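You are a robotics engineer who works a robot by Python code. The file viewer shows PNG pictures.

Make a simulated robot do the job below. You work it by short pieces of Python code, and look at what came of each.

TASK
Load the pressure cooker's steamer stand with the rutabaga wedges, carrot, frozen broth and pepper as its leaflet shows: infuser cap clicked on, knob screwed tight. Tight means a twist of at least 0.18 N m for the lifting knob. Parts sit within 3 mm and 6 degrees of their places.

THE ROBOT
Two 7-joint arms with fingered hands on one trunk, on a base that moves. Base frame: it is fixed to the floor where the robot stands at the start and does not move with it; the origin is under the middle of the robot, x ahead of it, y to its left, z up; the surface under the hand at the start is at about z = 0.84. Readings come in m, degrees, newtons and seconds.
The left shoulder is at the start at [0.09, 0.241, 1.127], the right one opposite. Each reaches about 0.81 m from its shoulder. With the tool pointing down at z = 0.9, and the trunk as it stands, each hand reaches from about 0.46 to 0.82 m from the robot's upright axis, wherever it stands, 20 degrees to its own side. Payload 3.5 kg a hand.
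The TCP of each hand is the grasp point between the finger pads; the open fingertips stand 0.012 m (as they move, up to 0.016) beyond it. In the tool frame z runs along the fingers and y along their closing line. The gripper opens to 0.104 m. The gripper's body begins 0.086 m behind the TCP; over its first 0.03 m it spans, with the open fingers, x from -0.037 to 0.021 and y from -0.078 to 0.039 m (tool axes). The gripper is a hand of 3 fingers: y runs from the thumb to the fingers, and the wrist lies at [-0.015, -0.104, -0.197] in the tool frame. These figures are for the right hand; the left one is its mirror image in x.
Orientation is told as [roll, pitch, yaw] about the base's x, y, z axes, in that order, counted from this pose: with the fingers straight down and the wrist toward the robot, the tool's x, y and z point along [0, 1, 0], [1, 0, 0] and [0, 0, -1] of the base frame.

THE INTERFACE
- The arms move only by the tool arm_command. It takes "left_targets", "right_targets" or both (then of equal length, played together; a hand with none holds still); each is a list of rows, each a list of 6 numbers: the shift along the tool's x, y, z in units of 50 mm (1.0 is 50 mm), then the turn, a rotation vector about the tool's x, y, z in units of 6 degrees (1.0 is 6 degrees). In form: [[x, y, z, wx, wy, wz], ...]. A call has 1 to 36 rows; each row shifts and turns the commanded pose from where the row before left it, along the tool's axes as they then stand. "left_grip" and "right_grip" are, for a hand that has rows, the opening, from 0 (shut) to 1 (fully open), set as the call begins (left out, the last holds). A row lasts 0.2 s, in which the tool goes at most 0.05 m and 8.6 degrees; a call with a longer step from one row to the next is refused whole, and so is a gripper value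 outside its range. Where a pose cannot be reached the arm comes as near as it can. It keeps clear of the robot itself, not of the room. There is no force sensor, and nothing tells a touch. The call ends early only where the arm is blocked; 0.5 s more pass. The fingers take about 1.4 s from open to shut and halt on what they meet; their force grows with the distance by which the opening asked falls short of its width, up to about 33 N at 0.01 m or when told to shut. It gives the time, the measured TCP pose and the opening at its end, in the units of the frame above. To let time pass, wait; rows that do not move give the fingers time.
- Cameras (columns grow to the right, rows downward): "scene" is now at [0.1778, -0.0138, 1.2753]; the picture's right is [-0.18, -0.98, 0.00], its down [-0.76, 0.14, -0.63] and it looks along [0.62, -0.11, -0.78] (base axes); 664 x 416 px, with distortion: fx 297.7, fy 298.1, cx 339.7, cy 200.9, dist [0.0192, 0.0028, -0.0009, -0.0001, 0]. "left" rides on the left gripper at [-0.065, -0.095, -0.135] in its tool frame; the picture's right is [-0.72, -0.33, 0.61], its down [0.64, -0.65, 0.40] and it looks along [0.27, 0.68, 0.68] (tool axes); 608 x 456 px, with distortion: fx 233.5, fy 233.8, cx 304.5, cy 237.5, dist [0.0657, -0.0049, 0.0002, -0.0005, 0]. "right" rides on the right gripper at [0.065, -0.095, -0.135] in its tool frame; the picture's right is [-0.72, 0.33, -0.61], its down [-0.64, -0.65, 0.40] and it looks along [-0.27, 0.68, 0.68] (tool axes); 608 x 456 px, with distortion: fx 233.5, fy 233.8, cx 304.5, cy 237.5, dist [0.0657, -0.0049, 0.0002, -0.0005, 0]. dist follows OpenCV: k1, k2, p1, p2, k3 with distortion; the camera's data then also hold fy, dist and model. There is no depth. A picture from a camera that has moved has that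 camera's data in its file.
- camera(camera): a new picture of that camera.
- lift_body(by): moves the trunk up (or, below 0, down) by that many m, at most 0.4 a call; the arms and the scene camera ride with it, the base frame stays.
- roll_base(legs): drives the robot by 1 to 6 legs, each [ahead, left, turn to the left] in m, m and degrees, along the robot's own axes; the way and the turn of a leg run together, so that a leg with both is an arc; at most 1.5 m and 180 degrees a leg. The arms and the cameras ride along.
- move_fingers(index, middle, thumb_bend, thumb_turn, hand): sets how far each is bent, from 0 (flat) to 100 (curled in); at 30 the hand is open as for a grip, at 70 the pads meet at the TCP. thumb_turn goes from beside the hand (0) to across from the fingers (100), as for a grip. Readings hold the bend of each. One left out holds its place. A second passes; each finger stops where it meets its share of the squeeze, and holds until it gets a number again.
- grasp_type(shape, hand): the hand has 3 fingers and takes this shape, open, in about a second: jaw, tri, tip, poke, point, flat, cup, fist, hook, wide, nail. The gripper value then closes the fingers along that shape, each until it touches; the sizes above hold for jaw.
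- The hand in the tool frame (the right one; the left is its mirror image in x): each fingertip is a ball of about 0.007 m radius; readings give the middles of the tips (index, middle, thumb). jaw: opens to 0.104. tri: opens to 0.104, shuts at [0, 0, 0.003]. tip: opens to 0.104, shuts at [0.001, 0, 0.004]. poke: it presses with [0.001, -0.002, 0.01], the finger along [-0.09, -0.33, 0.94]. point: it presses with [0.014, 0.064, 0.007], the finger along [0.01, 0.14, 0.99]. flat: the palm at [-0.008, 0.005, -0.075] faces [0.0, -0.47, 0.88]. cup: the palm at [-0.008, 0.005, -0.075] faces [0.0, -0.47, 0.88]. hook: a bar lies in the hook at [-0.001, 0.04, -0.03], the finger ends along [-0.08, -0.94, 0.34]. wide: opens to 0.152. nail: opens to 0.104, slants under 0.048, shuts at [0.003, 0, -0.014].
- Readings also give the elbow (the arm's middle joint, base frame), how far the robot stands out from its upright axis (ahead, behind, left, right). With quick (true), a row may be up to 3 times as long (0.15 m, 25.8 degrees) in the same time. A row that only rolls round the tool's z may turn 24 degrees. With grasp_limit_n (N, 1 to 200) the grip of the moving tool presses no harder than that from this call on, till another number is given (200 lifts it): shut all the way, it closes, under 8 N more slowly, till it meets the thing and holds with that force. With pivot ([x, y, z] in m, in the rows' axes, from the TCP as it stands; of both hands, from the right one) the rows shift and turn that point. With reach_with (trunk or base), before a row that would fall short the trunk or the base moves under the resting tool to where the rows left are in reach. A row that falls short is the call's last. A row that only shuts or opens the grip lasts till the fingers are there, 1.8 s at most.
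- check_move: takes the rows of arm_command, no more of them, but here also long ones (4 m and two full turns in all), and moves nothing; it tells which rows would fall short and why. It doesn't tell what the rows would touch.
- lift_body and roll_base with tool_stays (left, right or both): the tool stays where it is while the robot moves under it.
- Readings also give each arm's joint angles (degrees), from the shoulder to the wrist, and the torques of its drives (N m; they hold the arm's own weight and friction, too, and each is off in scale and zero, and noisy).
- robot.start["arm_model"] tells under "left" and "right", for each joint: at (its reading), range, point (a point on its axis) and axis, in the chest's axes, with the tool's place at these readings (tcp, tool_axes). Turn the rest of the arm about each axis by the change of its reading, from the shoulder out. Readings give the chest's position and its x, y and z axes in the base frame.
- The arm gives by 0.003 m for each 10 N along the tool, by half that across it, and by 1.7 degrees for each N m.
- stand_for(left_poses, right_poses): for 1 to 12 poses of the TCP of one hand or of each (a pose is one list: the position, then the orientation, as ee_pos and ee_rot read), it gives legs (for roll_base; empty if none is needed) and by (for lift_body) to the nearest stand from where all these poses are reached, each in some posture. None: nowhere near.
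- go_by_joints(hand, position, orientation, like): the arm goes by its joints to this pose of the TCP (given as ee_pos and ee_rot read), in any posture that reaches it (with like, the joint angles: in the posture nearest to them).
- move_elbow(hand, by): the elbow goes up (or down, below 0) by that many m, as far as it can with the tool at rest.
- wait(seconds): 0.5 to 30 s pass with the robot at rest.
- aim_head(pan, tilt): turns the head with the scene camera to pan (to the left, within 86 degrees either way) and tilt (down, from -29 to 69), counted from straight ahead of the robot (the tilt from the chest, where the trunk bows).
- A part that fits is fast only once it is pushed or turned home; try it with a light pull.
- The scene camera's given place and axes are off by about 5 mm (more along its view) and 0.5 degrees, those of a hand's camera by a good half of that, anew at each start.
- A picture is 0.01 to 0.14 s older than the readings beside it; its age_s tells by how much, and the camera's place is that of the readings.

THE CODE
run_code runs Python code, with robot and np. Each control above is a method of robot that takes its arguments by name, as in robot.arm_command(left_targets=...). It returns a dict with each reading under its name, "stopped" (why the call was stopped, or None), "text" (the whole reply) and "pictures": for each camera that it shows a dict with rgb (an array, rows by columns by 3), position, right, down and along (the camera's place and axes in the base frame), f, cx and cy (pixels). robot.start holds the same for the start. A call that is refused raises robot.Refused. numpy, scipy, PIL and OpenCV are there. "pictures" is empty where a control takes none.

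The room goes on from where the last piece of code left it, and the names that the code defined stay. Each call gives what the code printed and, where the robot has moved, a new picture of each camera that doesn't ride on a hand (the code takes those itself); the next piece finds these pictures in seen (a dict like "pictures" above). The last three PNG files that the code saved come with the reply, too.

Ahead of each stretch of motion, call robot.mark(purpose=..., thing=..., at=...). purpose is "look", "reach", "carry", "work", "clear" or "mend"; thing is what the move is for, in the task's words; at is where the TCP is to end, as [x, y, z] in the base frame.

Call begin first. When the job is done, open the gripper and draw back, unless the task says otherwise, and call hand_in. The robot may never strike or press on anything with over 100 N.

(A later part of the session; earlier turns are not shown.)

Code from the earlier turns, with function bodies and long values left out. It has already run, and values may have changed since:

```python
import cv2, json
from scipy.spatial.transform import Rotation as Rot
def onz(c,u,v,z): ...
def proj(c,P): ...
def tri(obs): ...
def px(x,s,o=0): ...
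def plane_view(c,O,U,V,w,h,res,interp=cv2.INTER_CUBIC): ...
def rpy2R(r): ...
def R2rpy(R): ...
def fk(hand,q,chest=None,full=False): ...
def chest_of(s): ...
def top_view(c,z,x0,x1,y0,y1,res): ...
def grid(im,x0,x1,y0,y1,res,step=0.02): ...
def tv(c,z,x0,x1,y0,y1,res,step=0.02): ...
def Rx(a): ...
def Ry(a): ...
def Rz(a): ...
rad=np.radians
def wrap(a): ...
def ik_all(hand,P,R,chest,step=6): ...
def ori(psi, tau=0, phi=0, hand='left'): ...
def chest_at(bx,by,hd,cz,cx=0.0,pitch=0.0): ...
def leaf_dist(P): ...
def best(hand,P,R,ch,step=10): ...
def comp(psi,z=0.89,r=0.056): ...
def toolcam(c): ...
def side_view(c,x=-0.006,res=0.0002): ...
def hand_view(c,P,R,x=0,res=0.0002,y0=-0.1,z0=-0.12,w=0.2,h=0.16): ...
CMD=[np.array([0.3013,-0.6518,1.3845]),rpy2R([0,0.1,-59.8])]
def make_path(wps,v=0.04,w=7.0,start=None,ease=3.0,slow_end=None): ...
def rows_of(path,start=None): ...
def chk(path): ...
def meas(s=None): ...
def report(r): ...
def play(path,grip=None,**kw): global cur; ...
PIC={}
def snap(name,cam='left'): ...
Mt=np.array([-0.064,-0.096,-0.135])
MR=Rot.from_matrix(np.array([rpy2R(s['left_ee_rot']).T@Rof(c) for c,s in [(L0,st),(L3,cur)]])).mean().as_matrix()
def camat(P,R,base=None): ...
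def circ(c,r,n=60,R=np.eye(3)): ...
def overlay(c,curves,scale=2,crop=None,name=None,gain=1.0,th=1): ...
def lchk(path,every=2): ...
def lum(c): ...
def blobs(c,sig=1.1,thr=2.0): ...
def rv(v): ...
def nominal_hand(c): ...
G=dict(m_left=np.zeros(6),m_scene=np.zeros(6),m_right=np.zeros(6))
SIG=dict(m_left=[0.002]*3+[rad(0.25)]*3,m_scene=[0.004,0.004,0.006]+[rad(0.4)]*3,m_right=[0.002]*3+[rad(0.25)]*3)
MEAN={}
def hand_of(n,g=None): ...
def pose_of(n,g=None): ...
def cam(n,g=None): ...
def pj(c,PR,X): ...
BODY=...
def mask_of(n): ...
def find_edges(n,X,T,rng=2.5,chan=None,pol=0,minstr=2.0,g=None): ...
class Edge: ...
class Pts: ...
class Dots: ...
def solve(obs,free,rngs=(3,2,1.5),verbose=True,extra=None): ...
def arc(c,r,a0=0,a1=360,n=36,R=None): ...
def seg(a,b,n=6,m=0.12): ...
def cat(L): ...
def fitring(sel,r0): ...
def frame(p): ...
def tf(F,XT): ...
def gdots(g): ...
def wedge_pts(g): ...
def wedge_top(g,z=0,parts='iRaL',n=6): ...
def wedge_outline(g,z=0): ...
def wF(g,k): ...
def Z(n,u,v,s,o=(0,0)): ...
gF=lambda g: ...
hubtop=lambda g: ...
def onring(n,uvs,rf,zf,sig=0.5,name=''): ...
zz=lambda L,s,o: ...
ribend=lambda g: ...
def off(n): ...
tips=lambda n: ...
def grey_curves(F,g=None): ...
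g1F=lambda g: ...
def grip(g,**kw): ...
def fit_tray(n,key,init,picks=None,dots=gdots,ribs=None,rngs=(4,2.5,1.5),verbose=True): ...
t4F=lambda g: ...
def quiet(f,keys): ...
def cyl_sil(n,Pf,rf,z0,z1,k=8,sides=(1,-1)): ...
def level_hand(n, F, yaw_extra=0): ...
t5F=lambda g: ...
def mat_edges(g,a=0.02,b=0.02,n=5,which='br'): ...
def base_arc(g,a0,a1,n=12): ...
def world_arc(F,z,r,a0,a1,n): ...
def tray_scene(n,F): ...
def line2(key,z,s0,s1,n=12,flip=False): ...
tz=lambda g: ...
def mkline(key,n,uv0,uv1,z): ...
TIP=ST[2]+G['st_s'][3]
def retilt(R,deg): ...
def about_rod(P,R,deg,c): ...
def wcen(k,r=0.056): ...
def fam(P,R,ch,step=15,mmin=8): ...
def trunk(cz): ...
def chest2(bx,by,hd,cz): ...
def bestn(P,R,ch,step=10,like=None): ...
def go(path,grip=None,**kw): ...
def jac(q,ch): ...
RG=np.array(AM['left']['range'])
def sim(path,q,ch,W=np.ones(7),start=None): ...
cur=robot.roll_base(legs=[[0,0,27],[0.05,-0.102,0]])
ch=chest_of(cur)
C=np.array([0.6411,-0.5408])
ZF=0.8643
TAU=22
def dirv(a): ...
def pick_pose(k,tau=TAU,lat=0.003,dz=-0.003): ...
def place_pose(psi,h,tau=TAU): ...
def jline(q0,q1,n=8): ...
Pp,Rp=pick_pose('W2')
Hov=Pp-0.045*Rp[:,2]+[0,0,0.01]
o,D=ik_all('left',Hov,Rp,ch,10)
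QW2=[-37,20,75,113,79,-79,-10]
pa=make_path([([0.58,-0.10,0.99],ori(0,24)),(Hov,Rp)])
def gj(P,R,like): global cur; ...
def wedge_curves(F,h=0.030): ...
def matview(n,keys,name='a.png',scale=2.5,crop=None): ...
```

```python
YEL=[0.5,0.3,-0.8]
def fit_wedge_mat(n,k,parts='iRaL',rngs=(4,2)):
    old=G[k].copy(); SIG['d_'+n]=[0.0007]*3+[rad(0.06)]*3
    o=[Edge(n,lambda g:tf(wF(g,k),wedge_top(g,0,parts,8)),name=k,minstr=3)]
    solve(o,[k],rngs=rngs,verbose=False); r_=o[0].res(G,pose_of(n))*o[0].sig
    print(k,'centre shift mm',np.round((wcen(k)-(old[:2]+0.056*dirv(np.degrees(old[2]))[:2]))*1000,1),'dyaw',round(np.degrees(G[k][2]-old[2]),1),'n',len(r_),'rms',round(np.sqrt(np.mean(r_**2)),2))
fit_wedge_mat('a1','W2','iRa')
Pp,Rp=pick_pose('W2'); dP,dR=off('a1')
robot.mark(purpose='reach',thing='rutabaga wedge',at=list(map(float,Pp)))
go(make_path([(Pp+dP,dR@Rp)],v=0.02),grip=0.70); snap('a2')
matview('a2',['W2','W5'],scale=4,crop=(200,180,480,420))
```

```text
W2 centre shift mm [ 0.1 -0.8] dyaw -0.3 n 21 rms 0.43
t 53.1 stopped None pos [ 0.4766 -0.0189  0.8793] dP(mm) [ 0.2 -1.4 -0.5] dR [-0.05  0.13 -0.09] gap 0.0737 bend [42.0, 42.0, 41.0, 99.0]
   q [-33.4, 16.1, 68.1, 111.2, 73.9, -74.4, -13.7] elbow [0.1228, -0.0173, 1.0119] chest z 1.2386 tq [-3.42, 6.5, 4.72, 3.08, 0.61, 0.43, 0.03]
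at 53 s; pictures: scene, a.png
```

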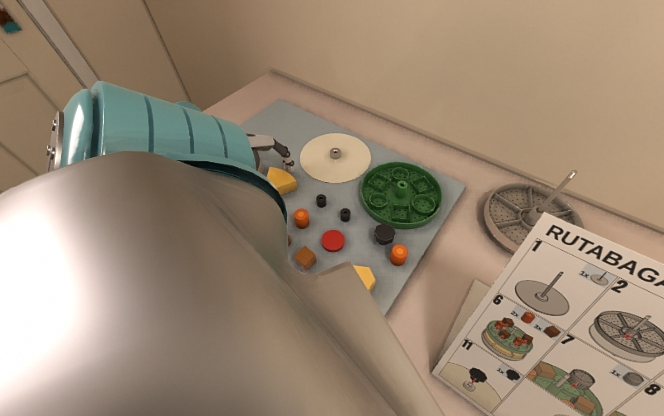

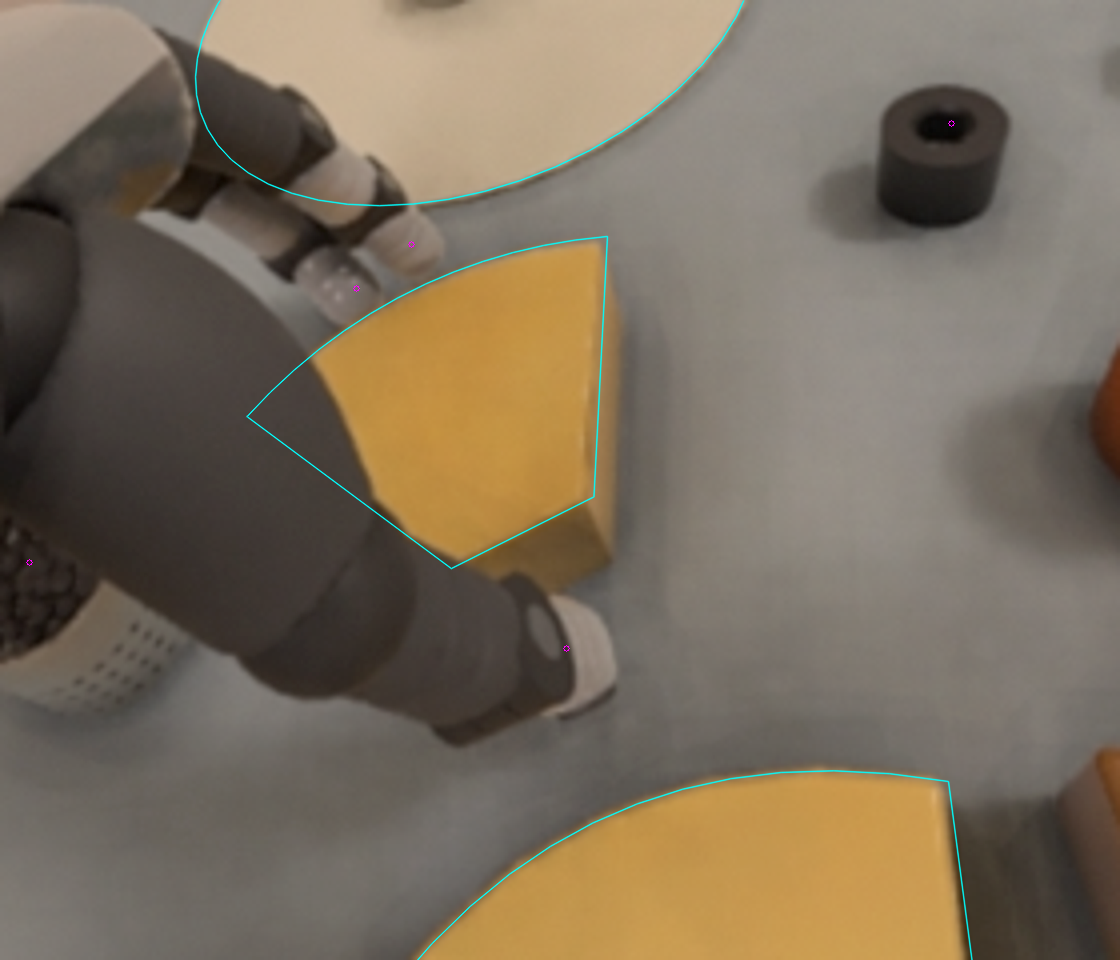

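```python
grip(0,grasp_limit_n=12); snap('a3'); print(cur['left_fingertips'])
matview('a3',['W2','W5'],scale=4,crop=(200,180,480,420))
```

```text
t 54.7 stopped None pos [ 0.4766 -0.0188  0.8794] dP(mm) [ 0.2 -1.3 -0.4] dR [-0.05  0.13 -0.09] gap 0.049 bend [52.0, 52.0, 51.0, 100.0]
   q [-33.4, 16.1, 68.1, 111.2, 73.9, -74.4, -13.7] elbow [0.1228, -0.0173, 1.0119] chest z 1.2386 tq [-3.36, 5.55, 4.98, 3.4, 0.63, 0.46, 0.0]
[[-0.0061, 0.0306, 0.0039], [0.011, 0.0312, 0.0039], [-0.0005, -0.0339, 0.0032]]
at 55 s; pictures: scene, a.png
```

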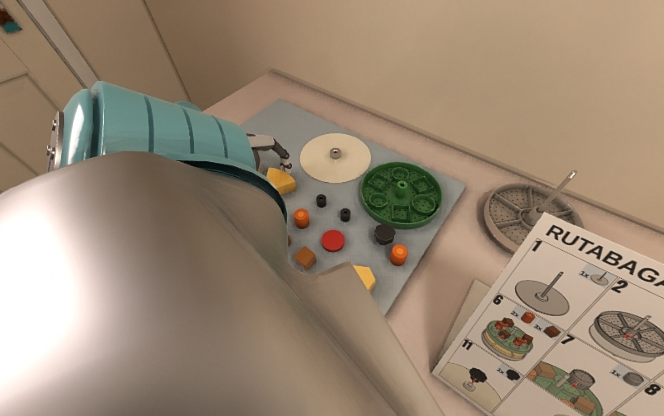

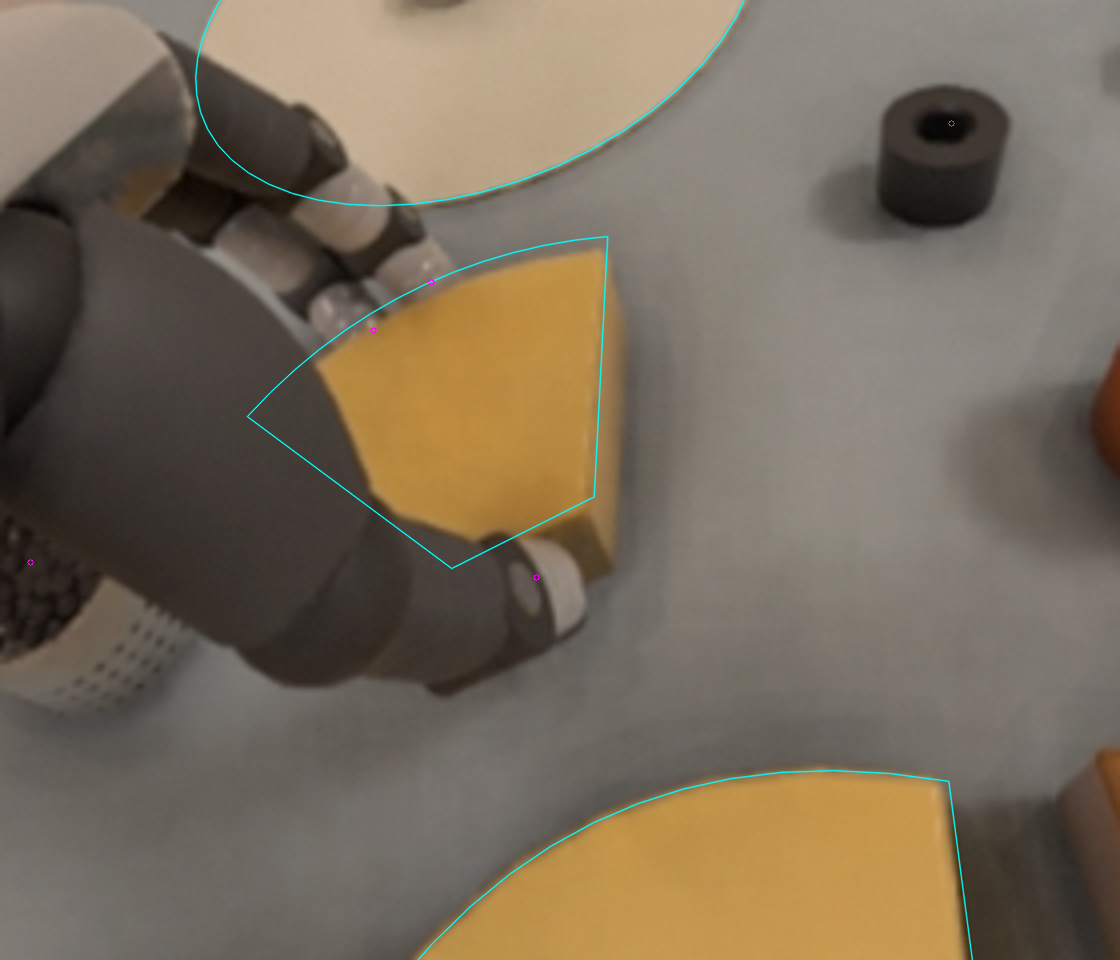

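```python
G['wh']=np.array([0.030])
def wedge_sil(g,side='R'):
    p,e,al=wedge_pts(g); h=g['wh'][0]
    return cat([arc([0,0,-0.0004],g['wsh'][1],-al+2,al-3,16),seg([p[0],-p[1],-h+0.0005],[e[0],-e[1],-h+0.0005],8),seg([e[0],-e[1],-h],[e[0],-e[1],0],4,0.2),seg([p[0],-p[1]+0.008,-h+0.0005],[p[0],-p[1],-h+0.0005],3,0.3)])
def wedge_inner(g):
    p,e,al=wedge_pts(g); h=g['wh'][0]
    return cat([seg([p[0],-p[1]+0.011,0],[p[0],-p[1],0],3,0.25),seg([p[0],-p[1],0],[p[0],-p[1],-h],5,0.2)])
def wedge_obs(n,F): return [Edge(n,lambda g:tf(F(g),wedge_sil(g)),name='sil',chan=YEL,pol=1,minstr=2.5,sig=0.35),Edge(n,lambda g:tf(F(g),wedge_inner(g)),name='in',minstr=2.5,sig=0.5)]
def ref_wedge(n,k):
    solve(wedge_obs(n,lambda g:wF(g,k)),[k],rngs=(4,2,1.5),verbose=True)
    Ph,Rh=hand_of(n); P,R=wF(G,k); INH[0],INH[1]=Rh.T@(P-Ph),Rh.T@R; print('in hand: centre',INH[0]+INH[1]@[0.056,0,0])
INH=[None,None]
ref_wedge('a3','W2')
def hand_for(Pw,Rw): 
    Rh=Rw@INH[1].T; return Pw-Rh@INH[0],Rh
def wedge_goal(F,psi_local,h,dr=0.0):
    Rw=F[1]@Rz(rad(psi_local)); return F[0]+F[1][:,2]*(G['wh'][0]+h)+Rw[:,0]*dr,Rw
TRAY=(np.r_[C,ZF],Rz(G['t10'][3]))
hov=hand_for(*wedge_goal(TRAY,30,0.021,0.0015)); print(hov[0],R2rpy(hov[1]))
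P0=CMD[0].copy()
p=make_path([(P0+[0.002,-0.002,0.045],CMD[1]),([0.56,-0.16,0.965],ori(-8,TAU)),([0.665,-0.36,0.965],ori(-14,TAU)),(hov[0]+dirv(40)*0.05+[0,0,0.03],hov[1]),hov],v=0.04,w=6)
print(np.round(sim(p,cur['left_joint angles'],ch)[::5])); print(np.round([x[0] for x in p[-9:]],3))
robot.mark(purpose='carry',thing='rutabaga wedge',at=list(map(float,hov[0]-[0,0,0.018])))
go(p); snap('a4'); snap('a4s','scene'); print(cur['left_fingertips'])
Ph,Rh=hand_of('a4')
overlay(cam('a4'),grey_curves(TRAY)+wedge_curves((Ph+Rh@INH[0],Rh@INH[1])),3,(120,100,608,456),'a.png',gain=1.2)
```

```text
a3/sil:17,0.14
W2 [ 0.4179 -0.0128 -0.0952] +- [0.0002 0.0003 0.0052]
in hand: centre [-0.0017 -0.0033 -0.0031]
[ 0.6984 -0.5612  0.9118] [-21.857    0.1976 -19.6512]
[[-34.  16.  69. 112.  74. -75. -13.]
 [-27.  30.  59. 126.  66. -79.  15.]
 [  4.  44.  17. 117.  48. -77.  36.]
 [ 43.  30. -13.  83.  37. -72.  32.]
 [ 49.  17. -21.  69.  27. -63.  34.]]
[[ 0.664 -0.358  0.965]
 [ 0.681 -0.392  0.964]
 [ 0.699 -0.426  0.961]
 [ 0.715 -0.46   0.957]
 [ 0.73  -0.495  0.951]
 [ 0.736 -0.531  0.941]
 [ 0.718 -0.551  0.925]
 [ 0.703 -0.559  0.915]
 [ 0.698 -0.561  0.912]]
t 59.3 stopped None pos [ 0.6975 -0.5615  0.9093] dP(mm) [-0.9 -0.3 -2.5] dR [-0.01 -0.21 -0.05] gap 0.0466 bend [53.0, 53.0, 50.0, 100.0]
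   q [48.5, 16.8, -21.1, 68.5, 27.2, -62.9, 33.7] elbow [0.4295, -0.2537, 1.041] chest z 1.2385 tq [12.93, 0.92, 3.84, 4.77, 0.18, 0.78, 0.04]
[[-0.0068, 0.029, 0.0033], [0.0108, 0.0295, 0.0034], [0.0003, -0.0353, 0.0026]]
at 59 s; pictures: scene, a.png
```

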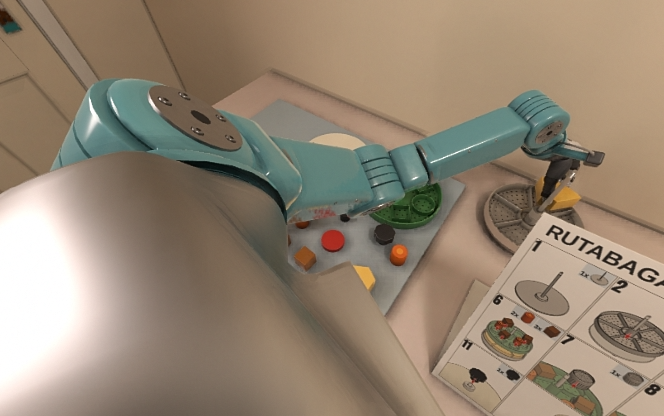

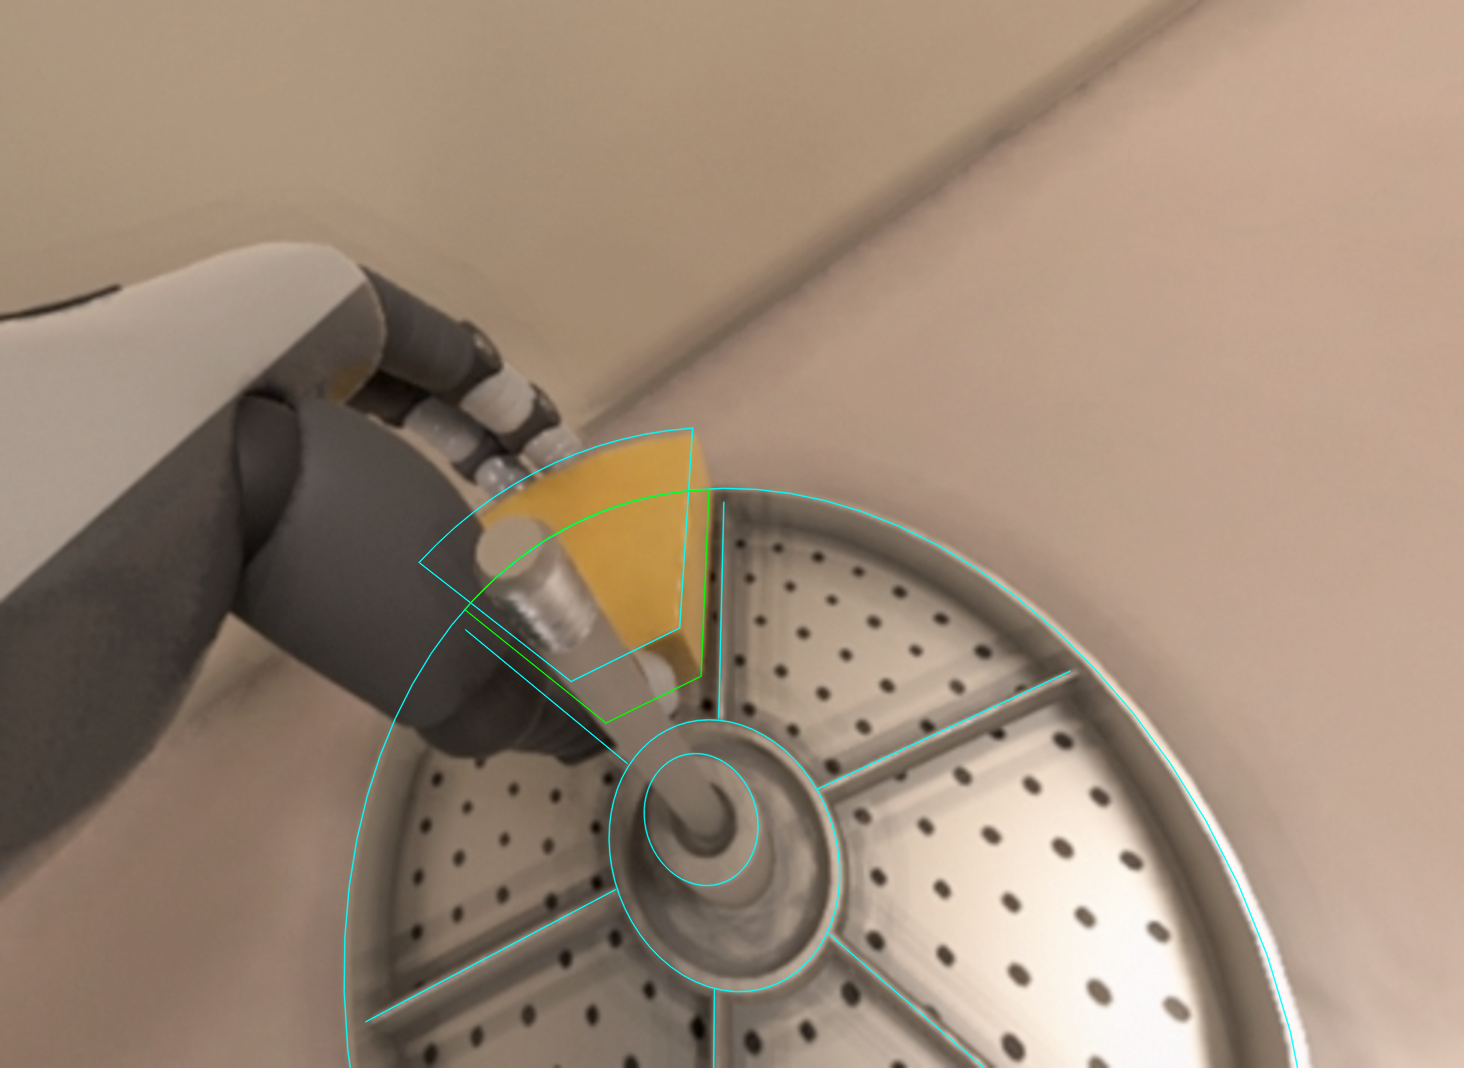

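```python
def tight_mask(n,rod=True):
    c=PIC[n]; c.pop('mask',None); m=np.full(c['rgb'].shape[:2],255,np.uint8)
    cv2.fillPoly(m,[BODY.astype(np.int32)],0); t=pj(c,(Mt,MR),np.array(c['state']['left_fingertips'])); I=lambda p:tuple(int(round(x)) for x in p)
    cv2.line(m,(275,322),I(t[2]+[-2,3]),0,30); cv2.line(m,(270,318),I(0.5*np.array([270,318])+0.5*t[2]),0,44)
    if rod:
        PR=pose_of(n)
        for z in np.linspace(ZF+0.03,TIP+0.003,30):
            X=np.r_[C,z]; d=((X-PR[0])@PR[1])[2]
            if d>0.015: cv2.circle(m,I(np.clip(pj(c,PR,X)[0],-999,999)),int(0.0065*233/d)+1,0,-1)
    m[:3]=0;m[-3:]=0;m[:,:3]=0;m[:,-3:]=0; c['mask']=m
def tipmid(n): t=np.array(PIC[n]['state']['left_fingertips']); return (t[0]+t[1])/4+t[2]/2
def fit_held(n,nref,obsf,cen,sigp=0.001,sigr=1.5,rngs=(4,2,1.5)):
    Ph,Rh=hand_of(n); sh=(tipmid(n)-tipmid(nref))*[0,1,0]
    R0_=Rh@INH[1]; c0=Ph+Rh@(INH[0]+sh)+R0_@cen
    def F(g): R=rv(g['held'][3:])@R0_; return c0+g['held'][:3]-R@cen,R
    G['held']=np.zeros(6); SIG['held']=[sigp]*3+[rad(sigr)]*3
    o=obsf(n,F); solve(o,['held'],rngs=rngs,verbose=False); P,R=F(G)
    print('held: slip mm',np.round(G['held'][:3]*1000,1),'deg',np.round(np.degrees(G['held'][3:]),1),[(len(r_),round(float(np.sqrt(np.mean(r_**2))*x.sig),2)) for x in o for r_ in [x.res(G,pose_of(n))] if len(r_)])
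    return P,R
def rel_wedge(Fw,Ft,psi_local):
    Rc=Ft[1]@Rz(rad(psi_local)); cb=Fw[0]+Fw[1]@[0.056,0,-G['wh'][0]]
    d=Rc.T@(cb-Ft[0])-[0.056,0,0]; a=np.degrees(Rot.from_matrix(Rc.T@Fw[1]).as_rotvec())
    print('wedge vs compartment: radial,side,height mm',np.round(d*1000,1),'deg',np.round(a,1)); return d,a
def look_place(n,nref,psi_local,show=True):
    global TRAY,TP
    tight_mask(n)
    P,R=fit_tray(n,'tray',TP,rngs=(4,2.5,1.5),verbose=True); TRAY=(P,R); TP=G['tray'].copy()
    Fw=fit_held(n,nref,wedge_obs,np.array([0.056,0,-0.006])); rel_wedge(Fw,TRAY,psi_local)
    if show: overlay(cam(n),grey_curves(TRAY)+wedge_curves(Fw),5,(230,200,480,420),'a.png',gain=1.2)
    return Fw
TP=np.r_[C,ZF,G['t10'][3],0,0]
Fw=look_place('a4','a3',30)
```

```text
a4/dots:154,0.37
tray [ 0.6405 -0.5412  0.8636 -0.8709  0.0041 -0.0113] +- [0.     0.0001 0.0001 0.0007 0.0029 0.0042]
centre [ 0.6405 -0.5412  0.8636] normal [-0.0113 -0.0041  0.9999] tilt 0.69 yaw -49.9 | in hand [ 0.0172 -0.0608  0.0441] [-0.3795 -0.0102 -0.9252]
held: slip mm [ 2.2 -1.2 -3.4] deg [-0.   1.5 -0.4] [(24, 0.36), (7, 0.65)]
wedge vs compartment: radial,side,height mm [ 2.1 -0.3 16.9] deg [-1.   1.8 -0.7]
at 59 s; pictures: a.png
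```

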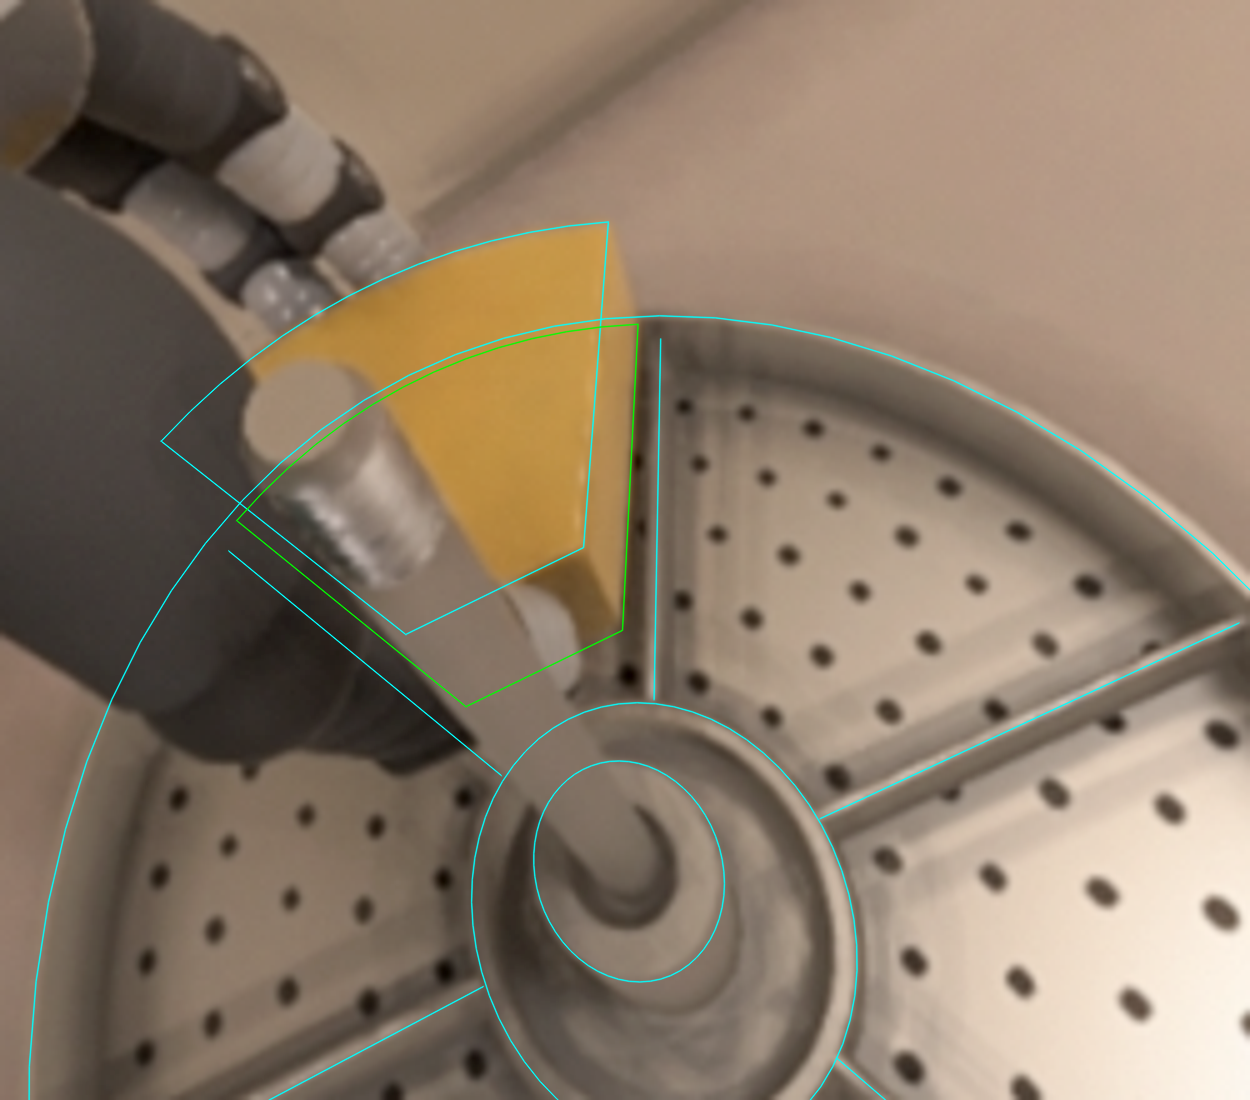

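```python
for n in ['a1','a2','a3']: tight_mask(n,rod=False)
G['W2a']=G['W2'].copy()+[0.001,0,0]; G['wsh0']=G['wsh'].copy()
SIG['wsh']=[0.001,0.001,1e-5]; MEAN['wsh']=G['wsh'].copy()
def wedge_sil1(g):
    p,e,al=wedge_pts(g); h=g['wh'][0]
    return cat([arc([0,0,-0.0004],g['wsh'][1],-al+2,al-2,16),seg([e[0],e[1],-h+0.0005],[p[0],p[1],-h+0.0005],8),seg([p[0],p[1],-h+0.0005],[p[0],-p[1],-h+0.0005],5,0.2)])
lidE=lambda n:Edge(n,lambda g:arc(g['lid'][:3],g['lid'][3],-100,200,30),name='lid',pol=1,sig=0.4)
o=wedge_obs('a3',lambda g:wF(g,'W2'))+wedge_obs('a2',lambda g:wF(g,'W2a'))+wedge_obs('a1',lambda g:wF(g,'W2a'))+[Edge('a1',lambda g:tf(wF(g,'W2a'),wedge_sil1(g)),name='s1',chan=YEL,pol=1,minstr=2.5,sig=0.35),lidE('a1'),lidE('a2'),lidE('a3')]
solve(o,['W2','W2a','wsh','wh','d_a1','d_a2','d_a3'],rngs=(3,1.5,1.2))
ref_wedge('a3','W2')
Fw=look_place('a4','a3',30)
overlay(cam('a3'),wedge_curves(wF(G,'W2')),7,(250,220,390,360),'b.png',gain=1.2)
```

```text
a3/sil:28,0.30 a3/in:7,0.40 a2/sil:28,0.13 a2/in:8,0.12 a1/sil:31,0.28 a1/in:6,0.72 a1/s1:21,0.12 a1/lid:24,0.17 a2/lid:23,0.10 a3/lid:23,0.11
W2 [ 0.4186 -0.0138 -0.0908] +- [0.0003 0.0004 0.0036]
W2a [ 0.4207 -0.0148 -0.0834] +- [0.0002 0.0003 0.0027]
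wsh [0.0128 0.0832 0.8831] +- [0.0002 0.0001 0.    ]
wh [0.0294] +- [0.0004]
d_a1 [-0.  0. -0.] [-0.02 -0.05  0.02] +- [0.2 0.2 0.3] [0.06 0.05 0.05]
d_a2 [ 0.3 -0.1 -0.1] [-0.02 -0.03 -0.02] +- [0.2 0.2 0.3] [0.05 0.05 0.05]
d_a3 [-0.3  0.   0.8] [ 0.03  0.04 -0.  ] +- [0.3 0.3 0.3] [0.06 0.05 0.06]
a3/sil:27,0.30 a3/in:7,0.42
W2 [ 0.4185 -0.0138 -0.09  ] +- [0.0001 0.0002 0.0033]
in hand: centre [-0.002  -0.0023 -0.0022]
a4/dots:154,0.37
tray [ 0.6405 -0.5412  0.8636 -0.8709  0.0041 -0.0113] +- [0.     0.0001 0.0001 0.0007 0.0029 0.0042]
centre [ 0.6405 -0.5412  0.8636] normal [-0.0113 -0.0041  0.9999] tilt 0.69 yaw -49.9 | in hand [ 0.0172 -0.0608  0.0441] [-0.3795 -0.0102 -0.9252]
held: slip mm [ 1.3 -0.3 -2. ] deg [-0.6  1.3 -0.9] [(24, 0.19), (6, 0.66)]
wedge vs compartment: radial,side,height mm [ 2.2 -0.6 18.1] deg [-1.4  1.4 -0.8]
at 59 s; pictures: a.png, b.png
```

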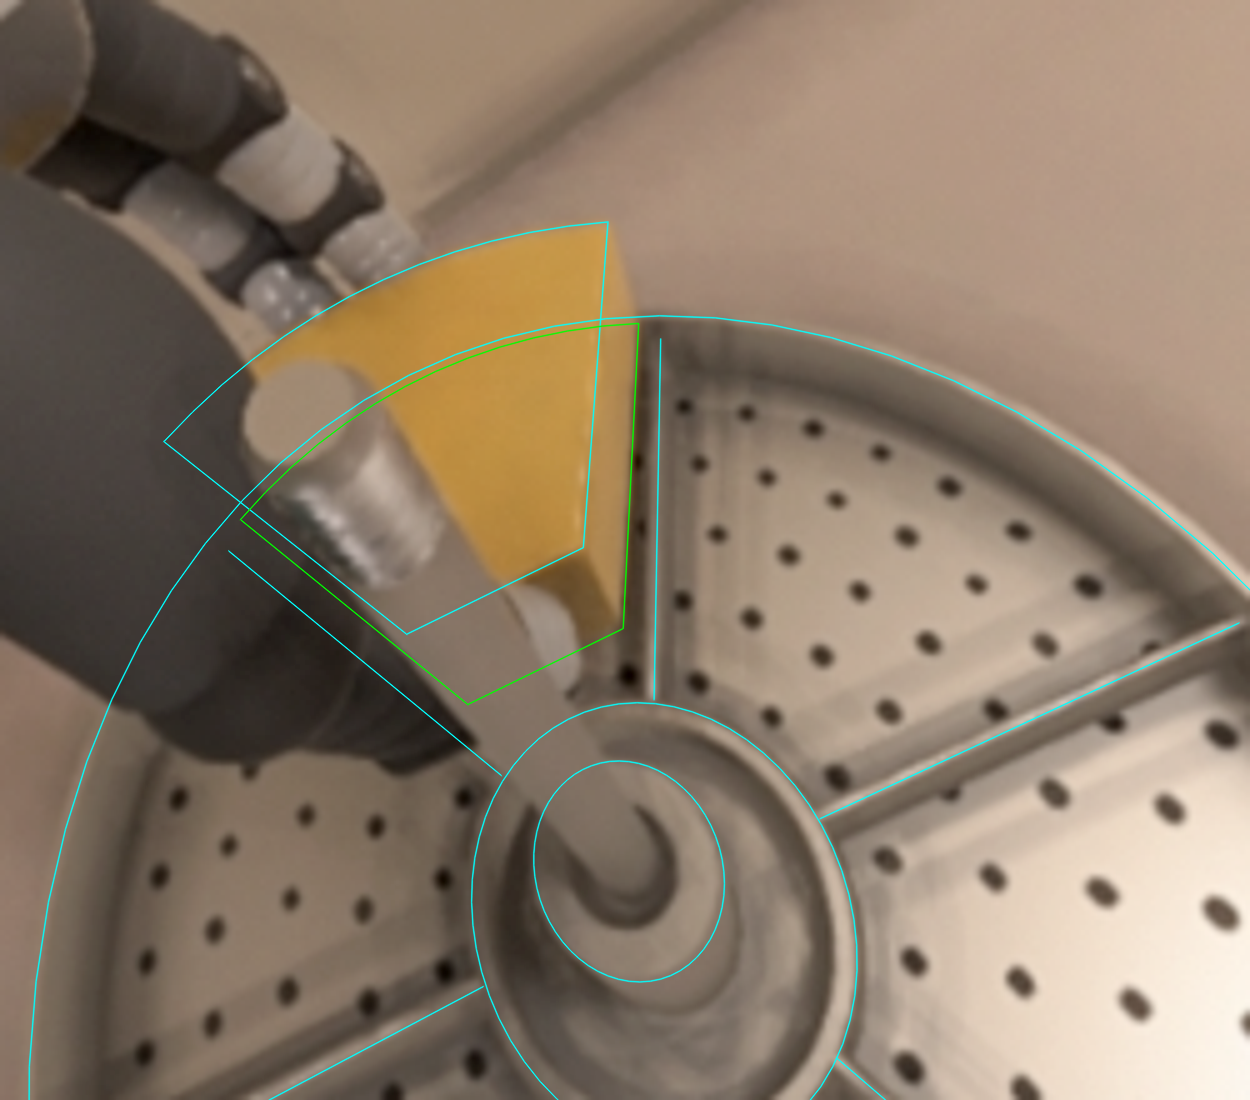

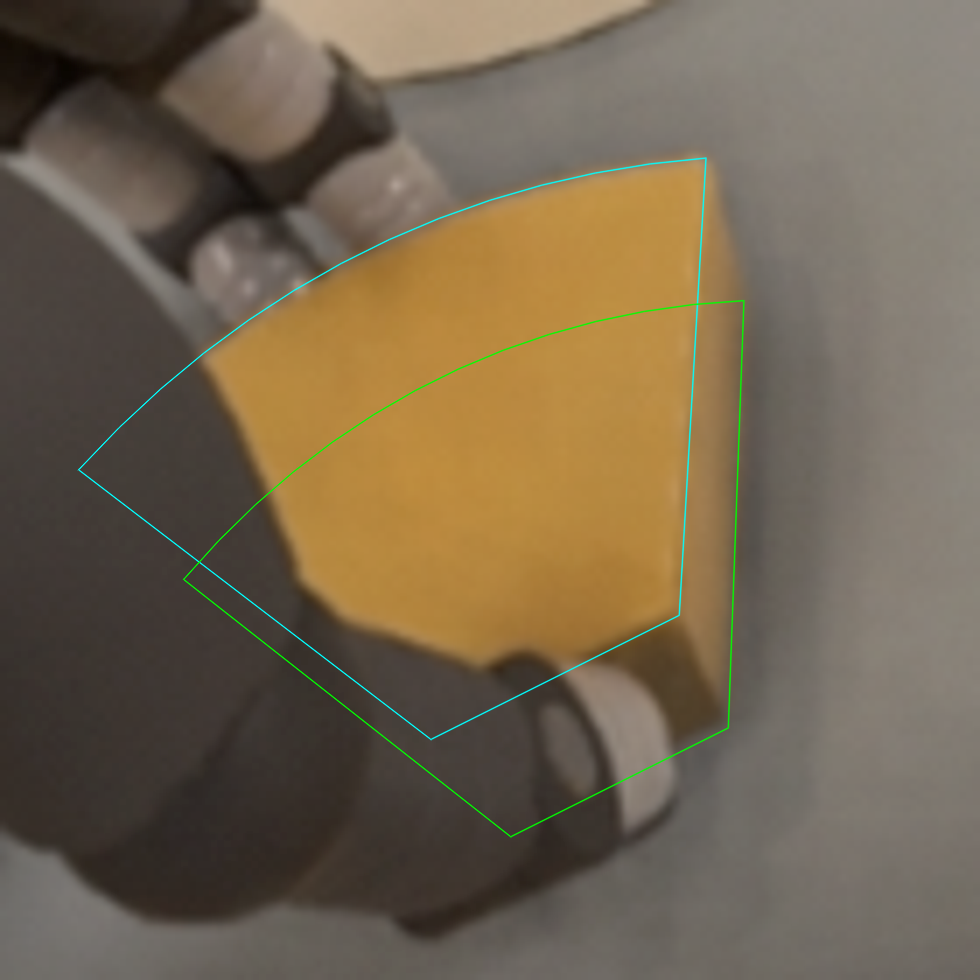

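```python
def correct_wedge(n,Fw,psi_local,h,dr=0.001,rotgain=0.6):
    Ph,Rh=hand_of(n); Pg,Rg_=wedge_goal(TRAY,psi_local,h,dr); cen=np.array([0.056,0,-0.015])
    Q=rv(rotgain*Rot.from_matrix(Rg_@Fw[1].T).as_rotvec()); c0=Fw[0]+Fw[1]@cen; c1=Pg+Rg_@cen
    Pn=c1+Q@(Ph-c0); return CMD[0]+(Pn-Ph),Q@CMD[1]
tg=correct_wedge('a4',Fw,30,0.002,0.0012); print(tg[0]-CMD[0])
mid=np.r_[tg[0][:2],CMD[0][2]-0.003]
robot.mark(purpose='carry',thing='rutabaga wedge',at=list(map(float,tg[0])))
go(make_path([(mid,tg[1]),tg],v=0.007,ease=2)); snap('a5'); print(cur['left_fingertips'])
Fw=look_place('a5','a3',30)
```

```text
[-0.0012  0.0006 -0.0161]
t 60.5 stopped None pos [ 0.6976 -0.5607  0.8957] dP(mm) [ 0.4 -0.1 -0. ] dR [-0.21 -0.01 -0.03] gap 0.0466 bend [53.0, 53.0, 50.0, 100.0]
   q [47.4, 16.4, -21.5, 67.6, 25.6, -60.6, 34.1] elbow [0.4237, -0.2538, 1.0367] chest z 1.2385 tq [13.04, 1.25, 3.37, 4.21, 0.2, 0.82, 0.06]
[[-0.0068, 0.029, 0.0033], [0.0108, 0.0295, 0.0034], [0.0003, -0.0353, 0.0026]]
a5/dots:146,0.42
tray [ 0.6409 -0.5409  0.8631 -0.8704  0.0063 -0.0126] +- [0.     0.     0.0001 0.0007 0.0026 0.004 ]
centre [ 0.6409 -0.5409  0.8631] normal [-0.0126 -0.0063  0.9999] tilt 0.81 yaw -49.9 | in hand [ 0.0115 -0.0604  0.0301] [-0.3708  0.0006 -0.9287]
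held: slip mm [ 1.3 -0.4 -1.6] deg [ 0.7  0.5 -0.3] [(24, 0.35), (8, 0.15)]
wedge vs compartment: radial,side,height mm [1.8 0.2 3.9] deg [0.5 0.5 0.2]
at 61 s; pictures: scene, a.png
```

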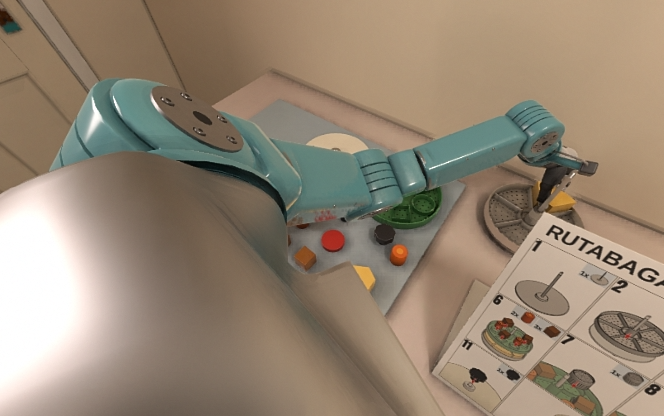

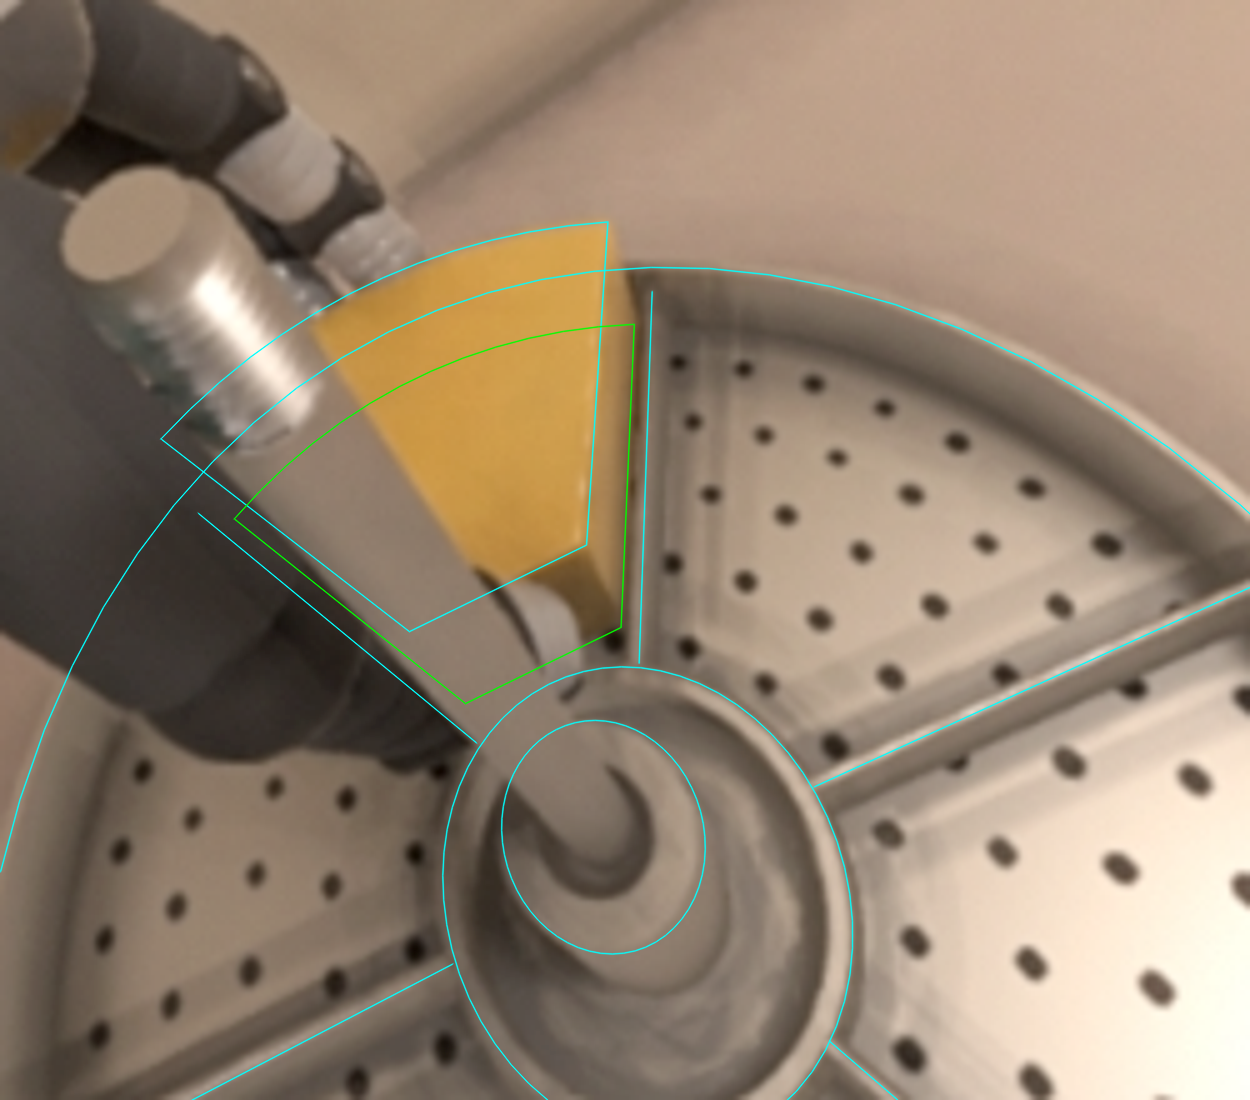

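```python
def fingers(**kw):
    global cur
    cur=robot.move_fingers(hand='left',**kw); report(cur); print(cur['left_fingertips']); return cur
robot.mark(purpose='clear',thing='rutabaga wedge',at=list(map(float,CMD[0])))
fingers(index=43,middle=43); snap('a6')
Fw=look_place('a6','a6',30)
```

```text
t 61.4 stopped None pos [ 0.6975 -0.5612  0.8974] dP(mm) [ 0.3 -0.6  1.7] dR [-0.21 -0.01 -0.03] gap 0.0629 bend [43.0, 43.0, 49.0, 100.0]
   q [47.4, 16.4, -21.5, 67.7, 25.6, -60.6, 34.2] elbow [0.4237, -0.2538, 1.0367] chest z 1.2386 tq [12.59, 1.69, 3.28, 4.66, 0.06, 0.63, -0.01]
[[-0.0059, 0.0424, 0.0045], [0.0115, 0.041, 0.0037], [-0.0004, -0.0367, 0.0026]]
a6/dots:146,0.41
tray [ 0.6407 -0.5412  0.8637 -0.8601  0.0162  0.0201] +- [0.     0.     0.0001 0.0007 0.0025 0.0039]
centre [ 0.6407 -0.5412  0.8637] normal [ 0.0201 -0.0162  0.9997] tilt 1.48 yaw -49.3 | in hand [ 0.0113 -0.0605  0.0301] [-0.3699  0.0351 -0.9284]
held: slip mm [-0.7  0.8 -2.8] deg [ 5.8 -0.8  0.8] [(12, 0.77), (6, 0.93)]
wedge vs compartment: radial,side,height mm [0.7 2.4 4.9] deg [ 5.8 -1.1  0.7]
at 61 s; pictures: scene, a.png
```

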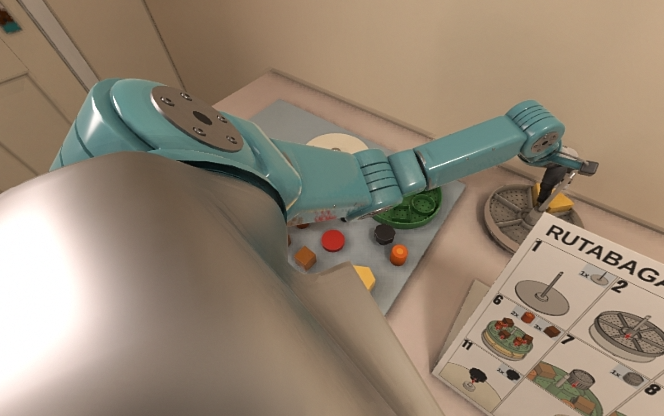

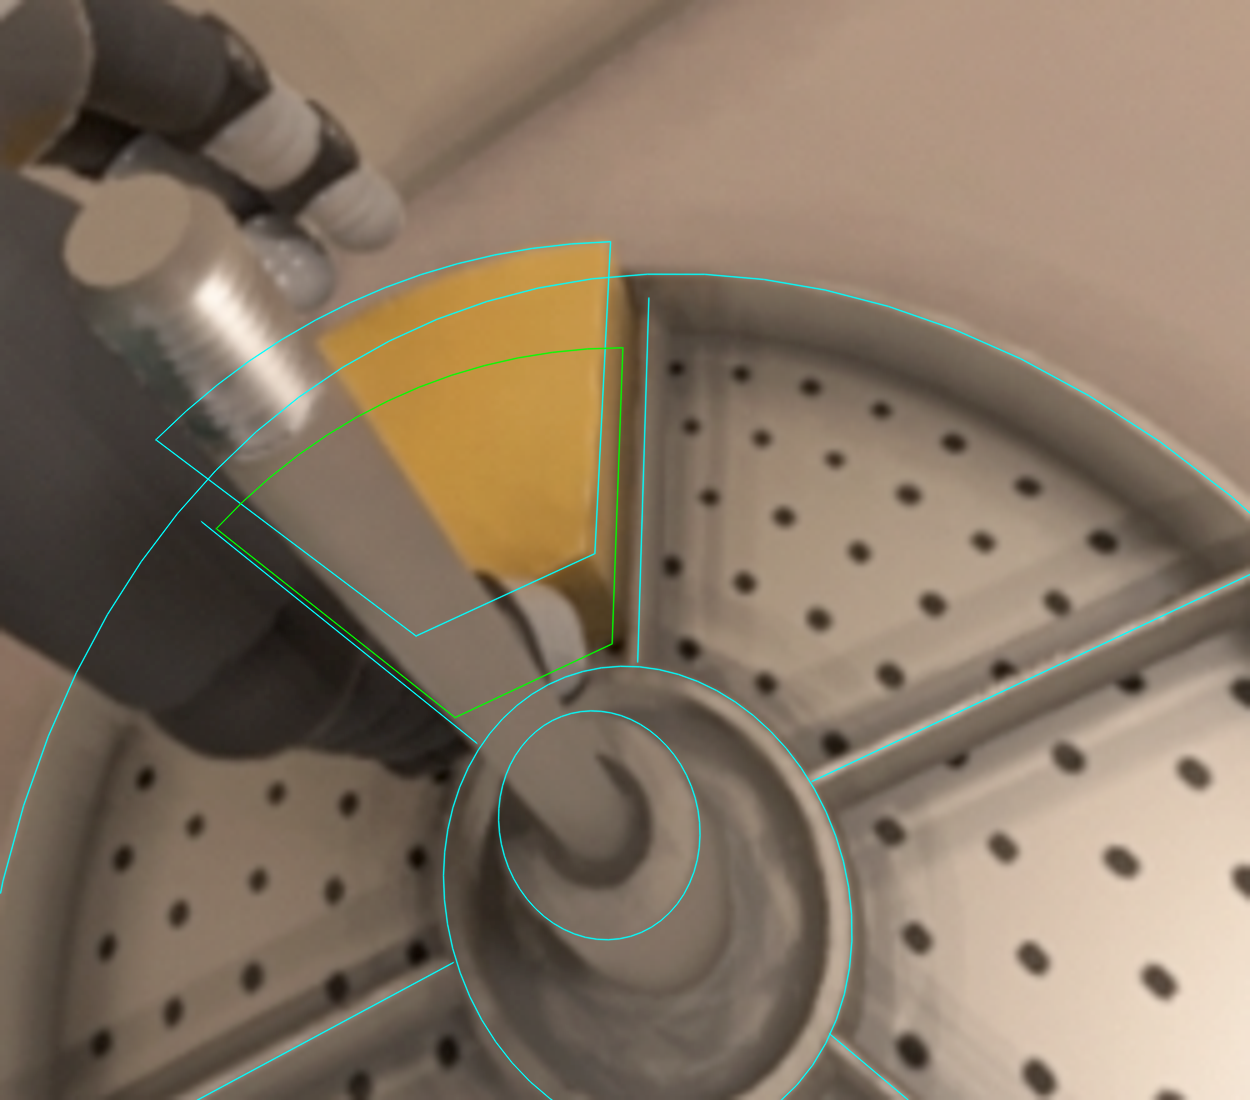

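```python
TI=-28
def simrep(path,q,label=''):
    Q=sim(path,q,ch); mm=np.minimum(Q-RG[:,0],RG[:,1]-Q); F_=[fk('left',x,ch,True) for x in Q]
    err=max(np.linalg.norm(f[0]-p_[0]) for f,p_ in zip(F_,path))
    ld=min(leaf_dist(np.vstack([f[2][3]+np.linspace(0,1,8)[:,None]*(f[2][5]-f[2][3]),f[2][6]])).min() for f in F_)
    cd=min(leaf_dist(np.array([p_[0]+p_[1]@Mt,p_[0]+p_[1]@[0,0.06,-0.03],p_[0]+p_[1]@[0,-0.05,-0.1]])).min() for p_ in path)
    Ec=np.array([ch[1].T@(f[2][3]-ch[0]) for f in F_])
    print(label,len(path),'rows end',np.round(Q[-1]),'margin %d (j%d)'%(mm.min(),mm.min(0).argmin()+1),'err %.3f'%err,'arm-leaflet %.3f hand-leaflet %.3f'%(ld,cd),'elbow zmin %.2f'%min(f[2][3][2] for f in F_),'elbow r %.2f'%np.linalg.norm(Ec[:,:2],axis=1).min(),'min|j6| %d'%abs(Q[:,5]).min())
    return Q[-1]
def pick_i(k): return pick_pose(k,TI,0.002,-0.006)
def hover_of(P,R,d=0.04,up=0.012): return P-d*R[:,2]+[0,0,up],R
P0,R0c=CMD[0].copy(),CMD[1].copy()
H1=hover_of(*pick_i('W1'))
pA=make_path([(P0+[0,0,0.028],R0c),(P0+dirv(50)*0.05+[0,0,0.06],R0c),([0.69,-0.33,0.975],ori(-12,12)),([0.62,-0.05,0.975],ori(-5,-12)),H1])
q=simrep(pA,cur['left_joint angles'],'to W1')
q=simrep(make_path([pick_i('W1')],start=H1),q,'down')
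PL=place_pose(-80,0.021,TI); PL=(PL[0]-[0,0,0.003],PL[1])
Pk=pick_i('W1')
pB=make_path([(Pk[0]+[0.003,-0.003,0.05],Pk[1]),([0.60,-0.08,0.99],ori(-25,TI)),([0.64,-0.35,1.05],ori(-55,TI)),([0.62,-0.58,1.04],ori(-80,TI)),(PL[0]+dirv(-130)*0.02+[0,0,0.05],PL[1]),PL],start=Pk)
q=simrep(pB,q,'to -80')
H6=hover_of(*pick_i('W6')); print(H6[0])
pC=make_path([(PL[0]+[0,0,0.03],PL[1]),(PL[0]+dirv(-170)*0.04+[0,0,0.10],PL[1]),([0.56,-0.47,1.03],ori(-115,TI)),([0.47,-0.33,0.98],ori(-175,TI)),H6],start=PL)
q=simrep(pC,q,'to W6'); q=simrep(make_path([pick_i('W6')],start=H6),q,'down')
PL6=place_pose(-140,0.021,TI); Pk=pick_i('W6')
pD=make_path([(Pk[0]+[0.003,0,0.05],Pk[1]),([0.47,-0.37,0.96],ori(-180,TI)),(PL6[0]+dirv(160)*0.05+[0,0,0.04],PL6[1]),PL6],start=Pk)
q=simrep(pD,q,'to -140')
```

```text
to W1 24 rows end [-44.  24.  68. 116.  34. -63. -11.] margin 21 (j1) err 0.000 arm-leaflet 0.162 hand-leaflet 0.192 elbow zmin 1.04 elbow r 0.41 min|j6| 61
down 4 rows end [-42.  23.  64. 107.  33. -54. -14.] margin 22 (j1) err 0.000 arm-leaflet 0.520 hand-leaflet 0.490 elbow zmin 1.05 elbow r 0.41 min|j6| 54
to -80 28 rows end [-64. 146.  42.  99.  40. -29.  49.] margin 0 (j2) err 0.090 arm-leaflet 0.120 hand-leaflet 0.064 elbow zmin 1.05 elbow r 0.41 min|j6| 29
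[ 0.3599 -0.2688  0.9244]
to W6 26 rows end [ -66.  111.   40.  124.  122.  -74. -159.] margin 0 (j1) err 0.086 arm-leaflet 0.115 hand-leaflet 0.042 elbow zmin 1.25 elbow r 0.47 min|j6| 15
down 4 rows end [ -66.  126.   26.  120.  129.  -56. -167.] margin 0 (j1) err 0.000 arm-leaflet 0.188 hand-leaflet 0.190 elbow zmin 1.26 elbow r 0.52 min|j6| 55
to -140 18 rows end [ -65.  144.   43.   91.  164.  -27. -118.] margin 0 (j5) err 0.071 arm-leaflet 0.130 hand-leaflet 0.077 elbow zmin 1.27 elbow r 0.48 min|j6| 23
at 61 s; pictures: none, as the robot has not moved
```

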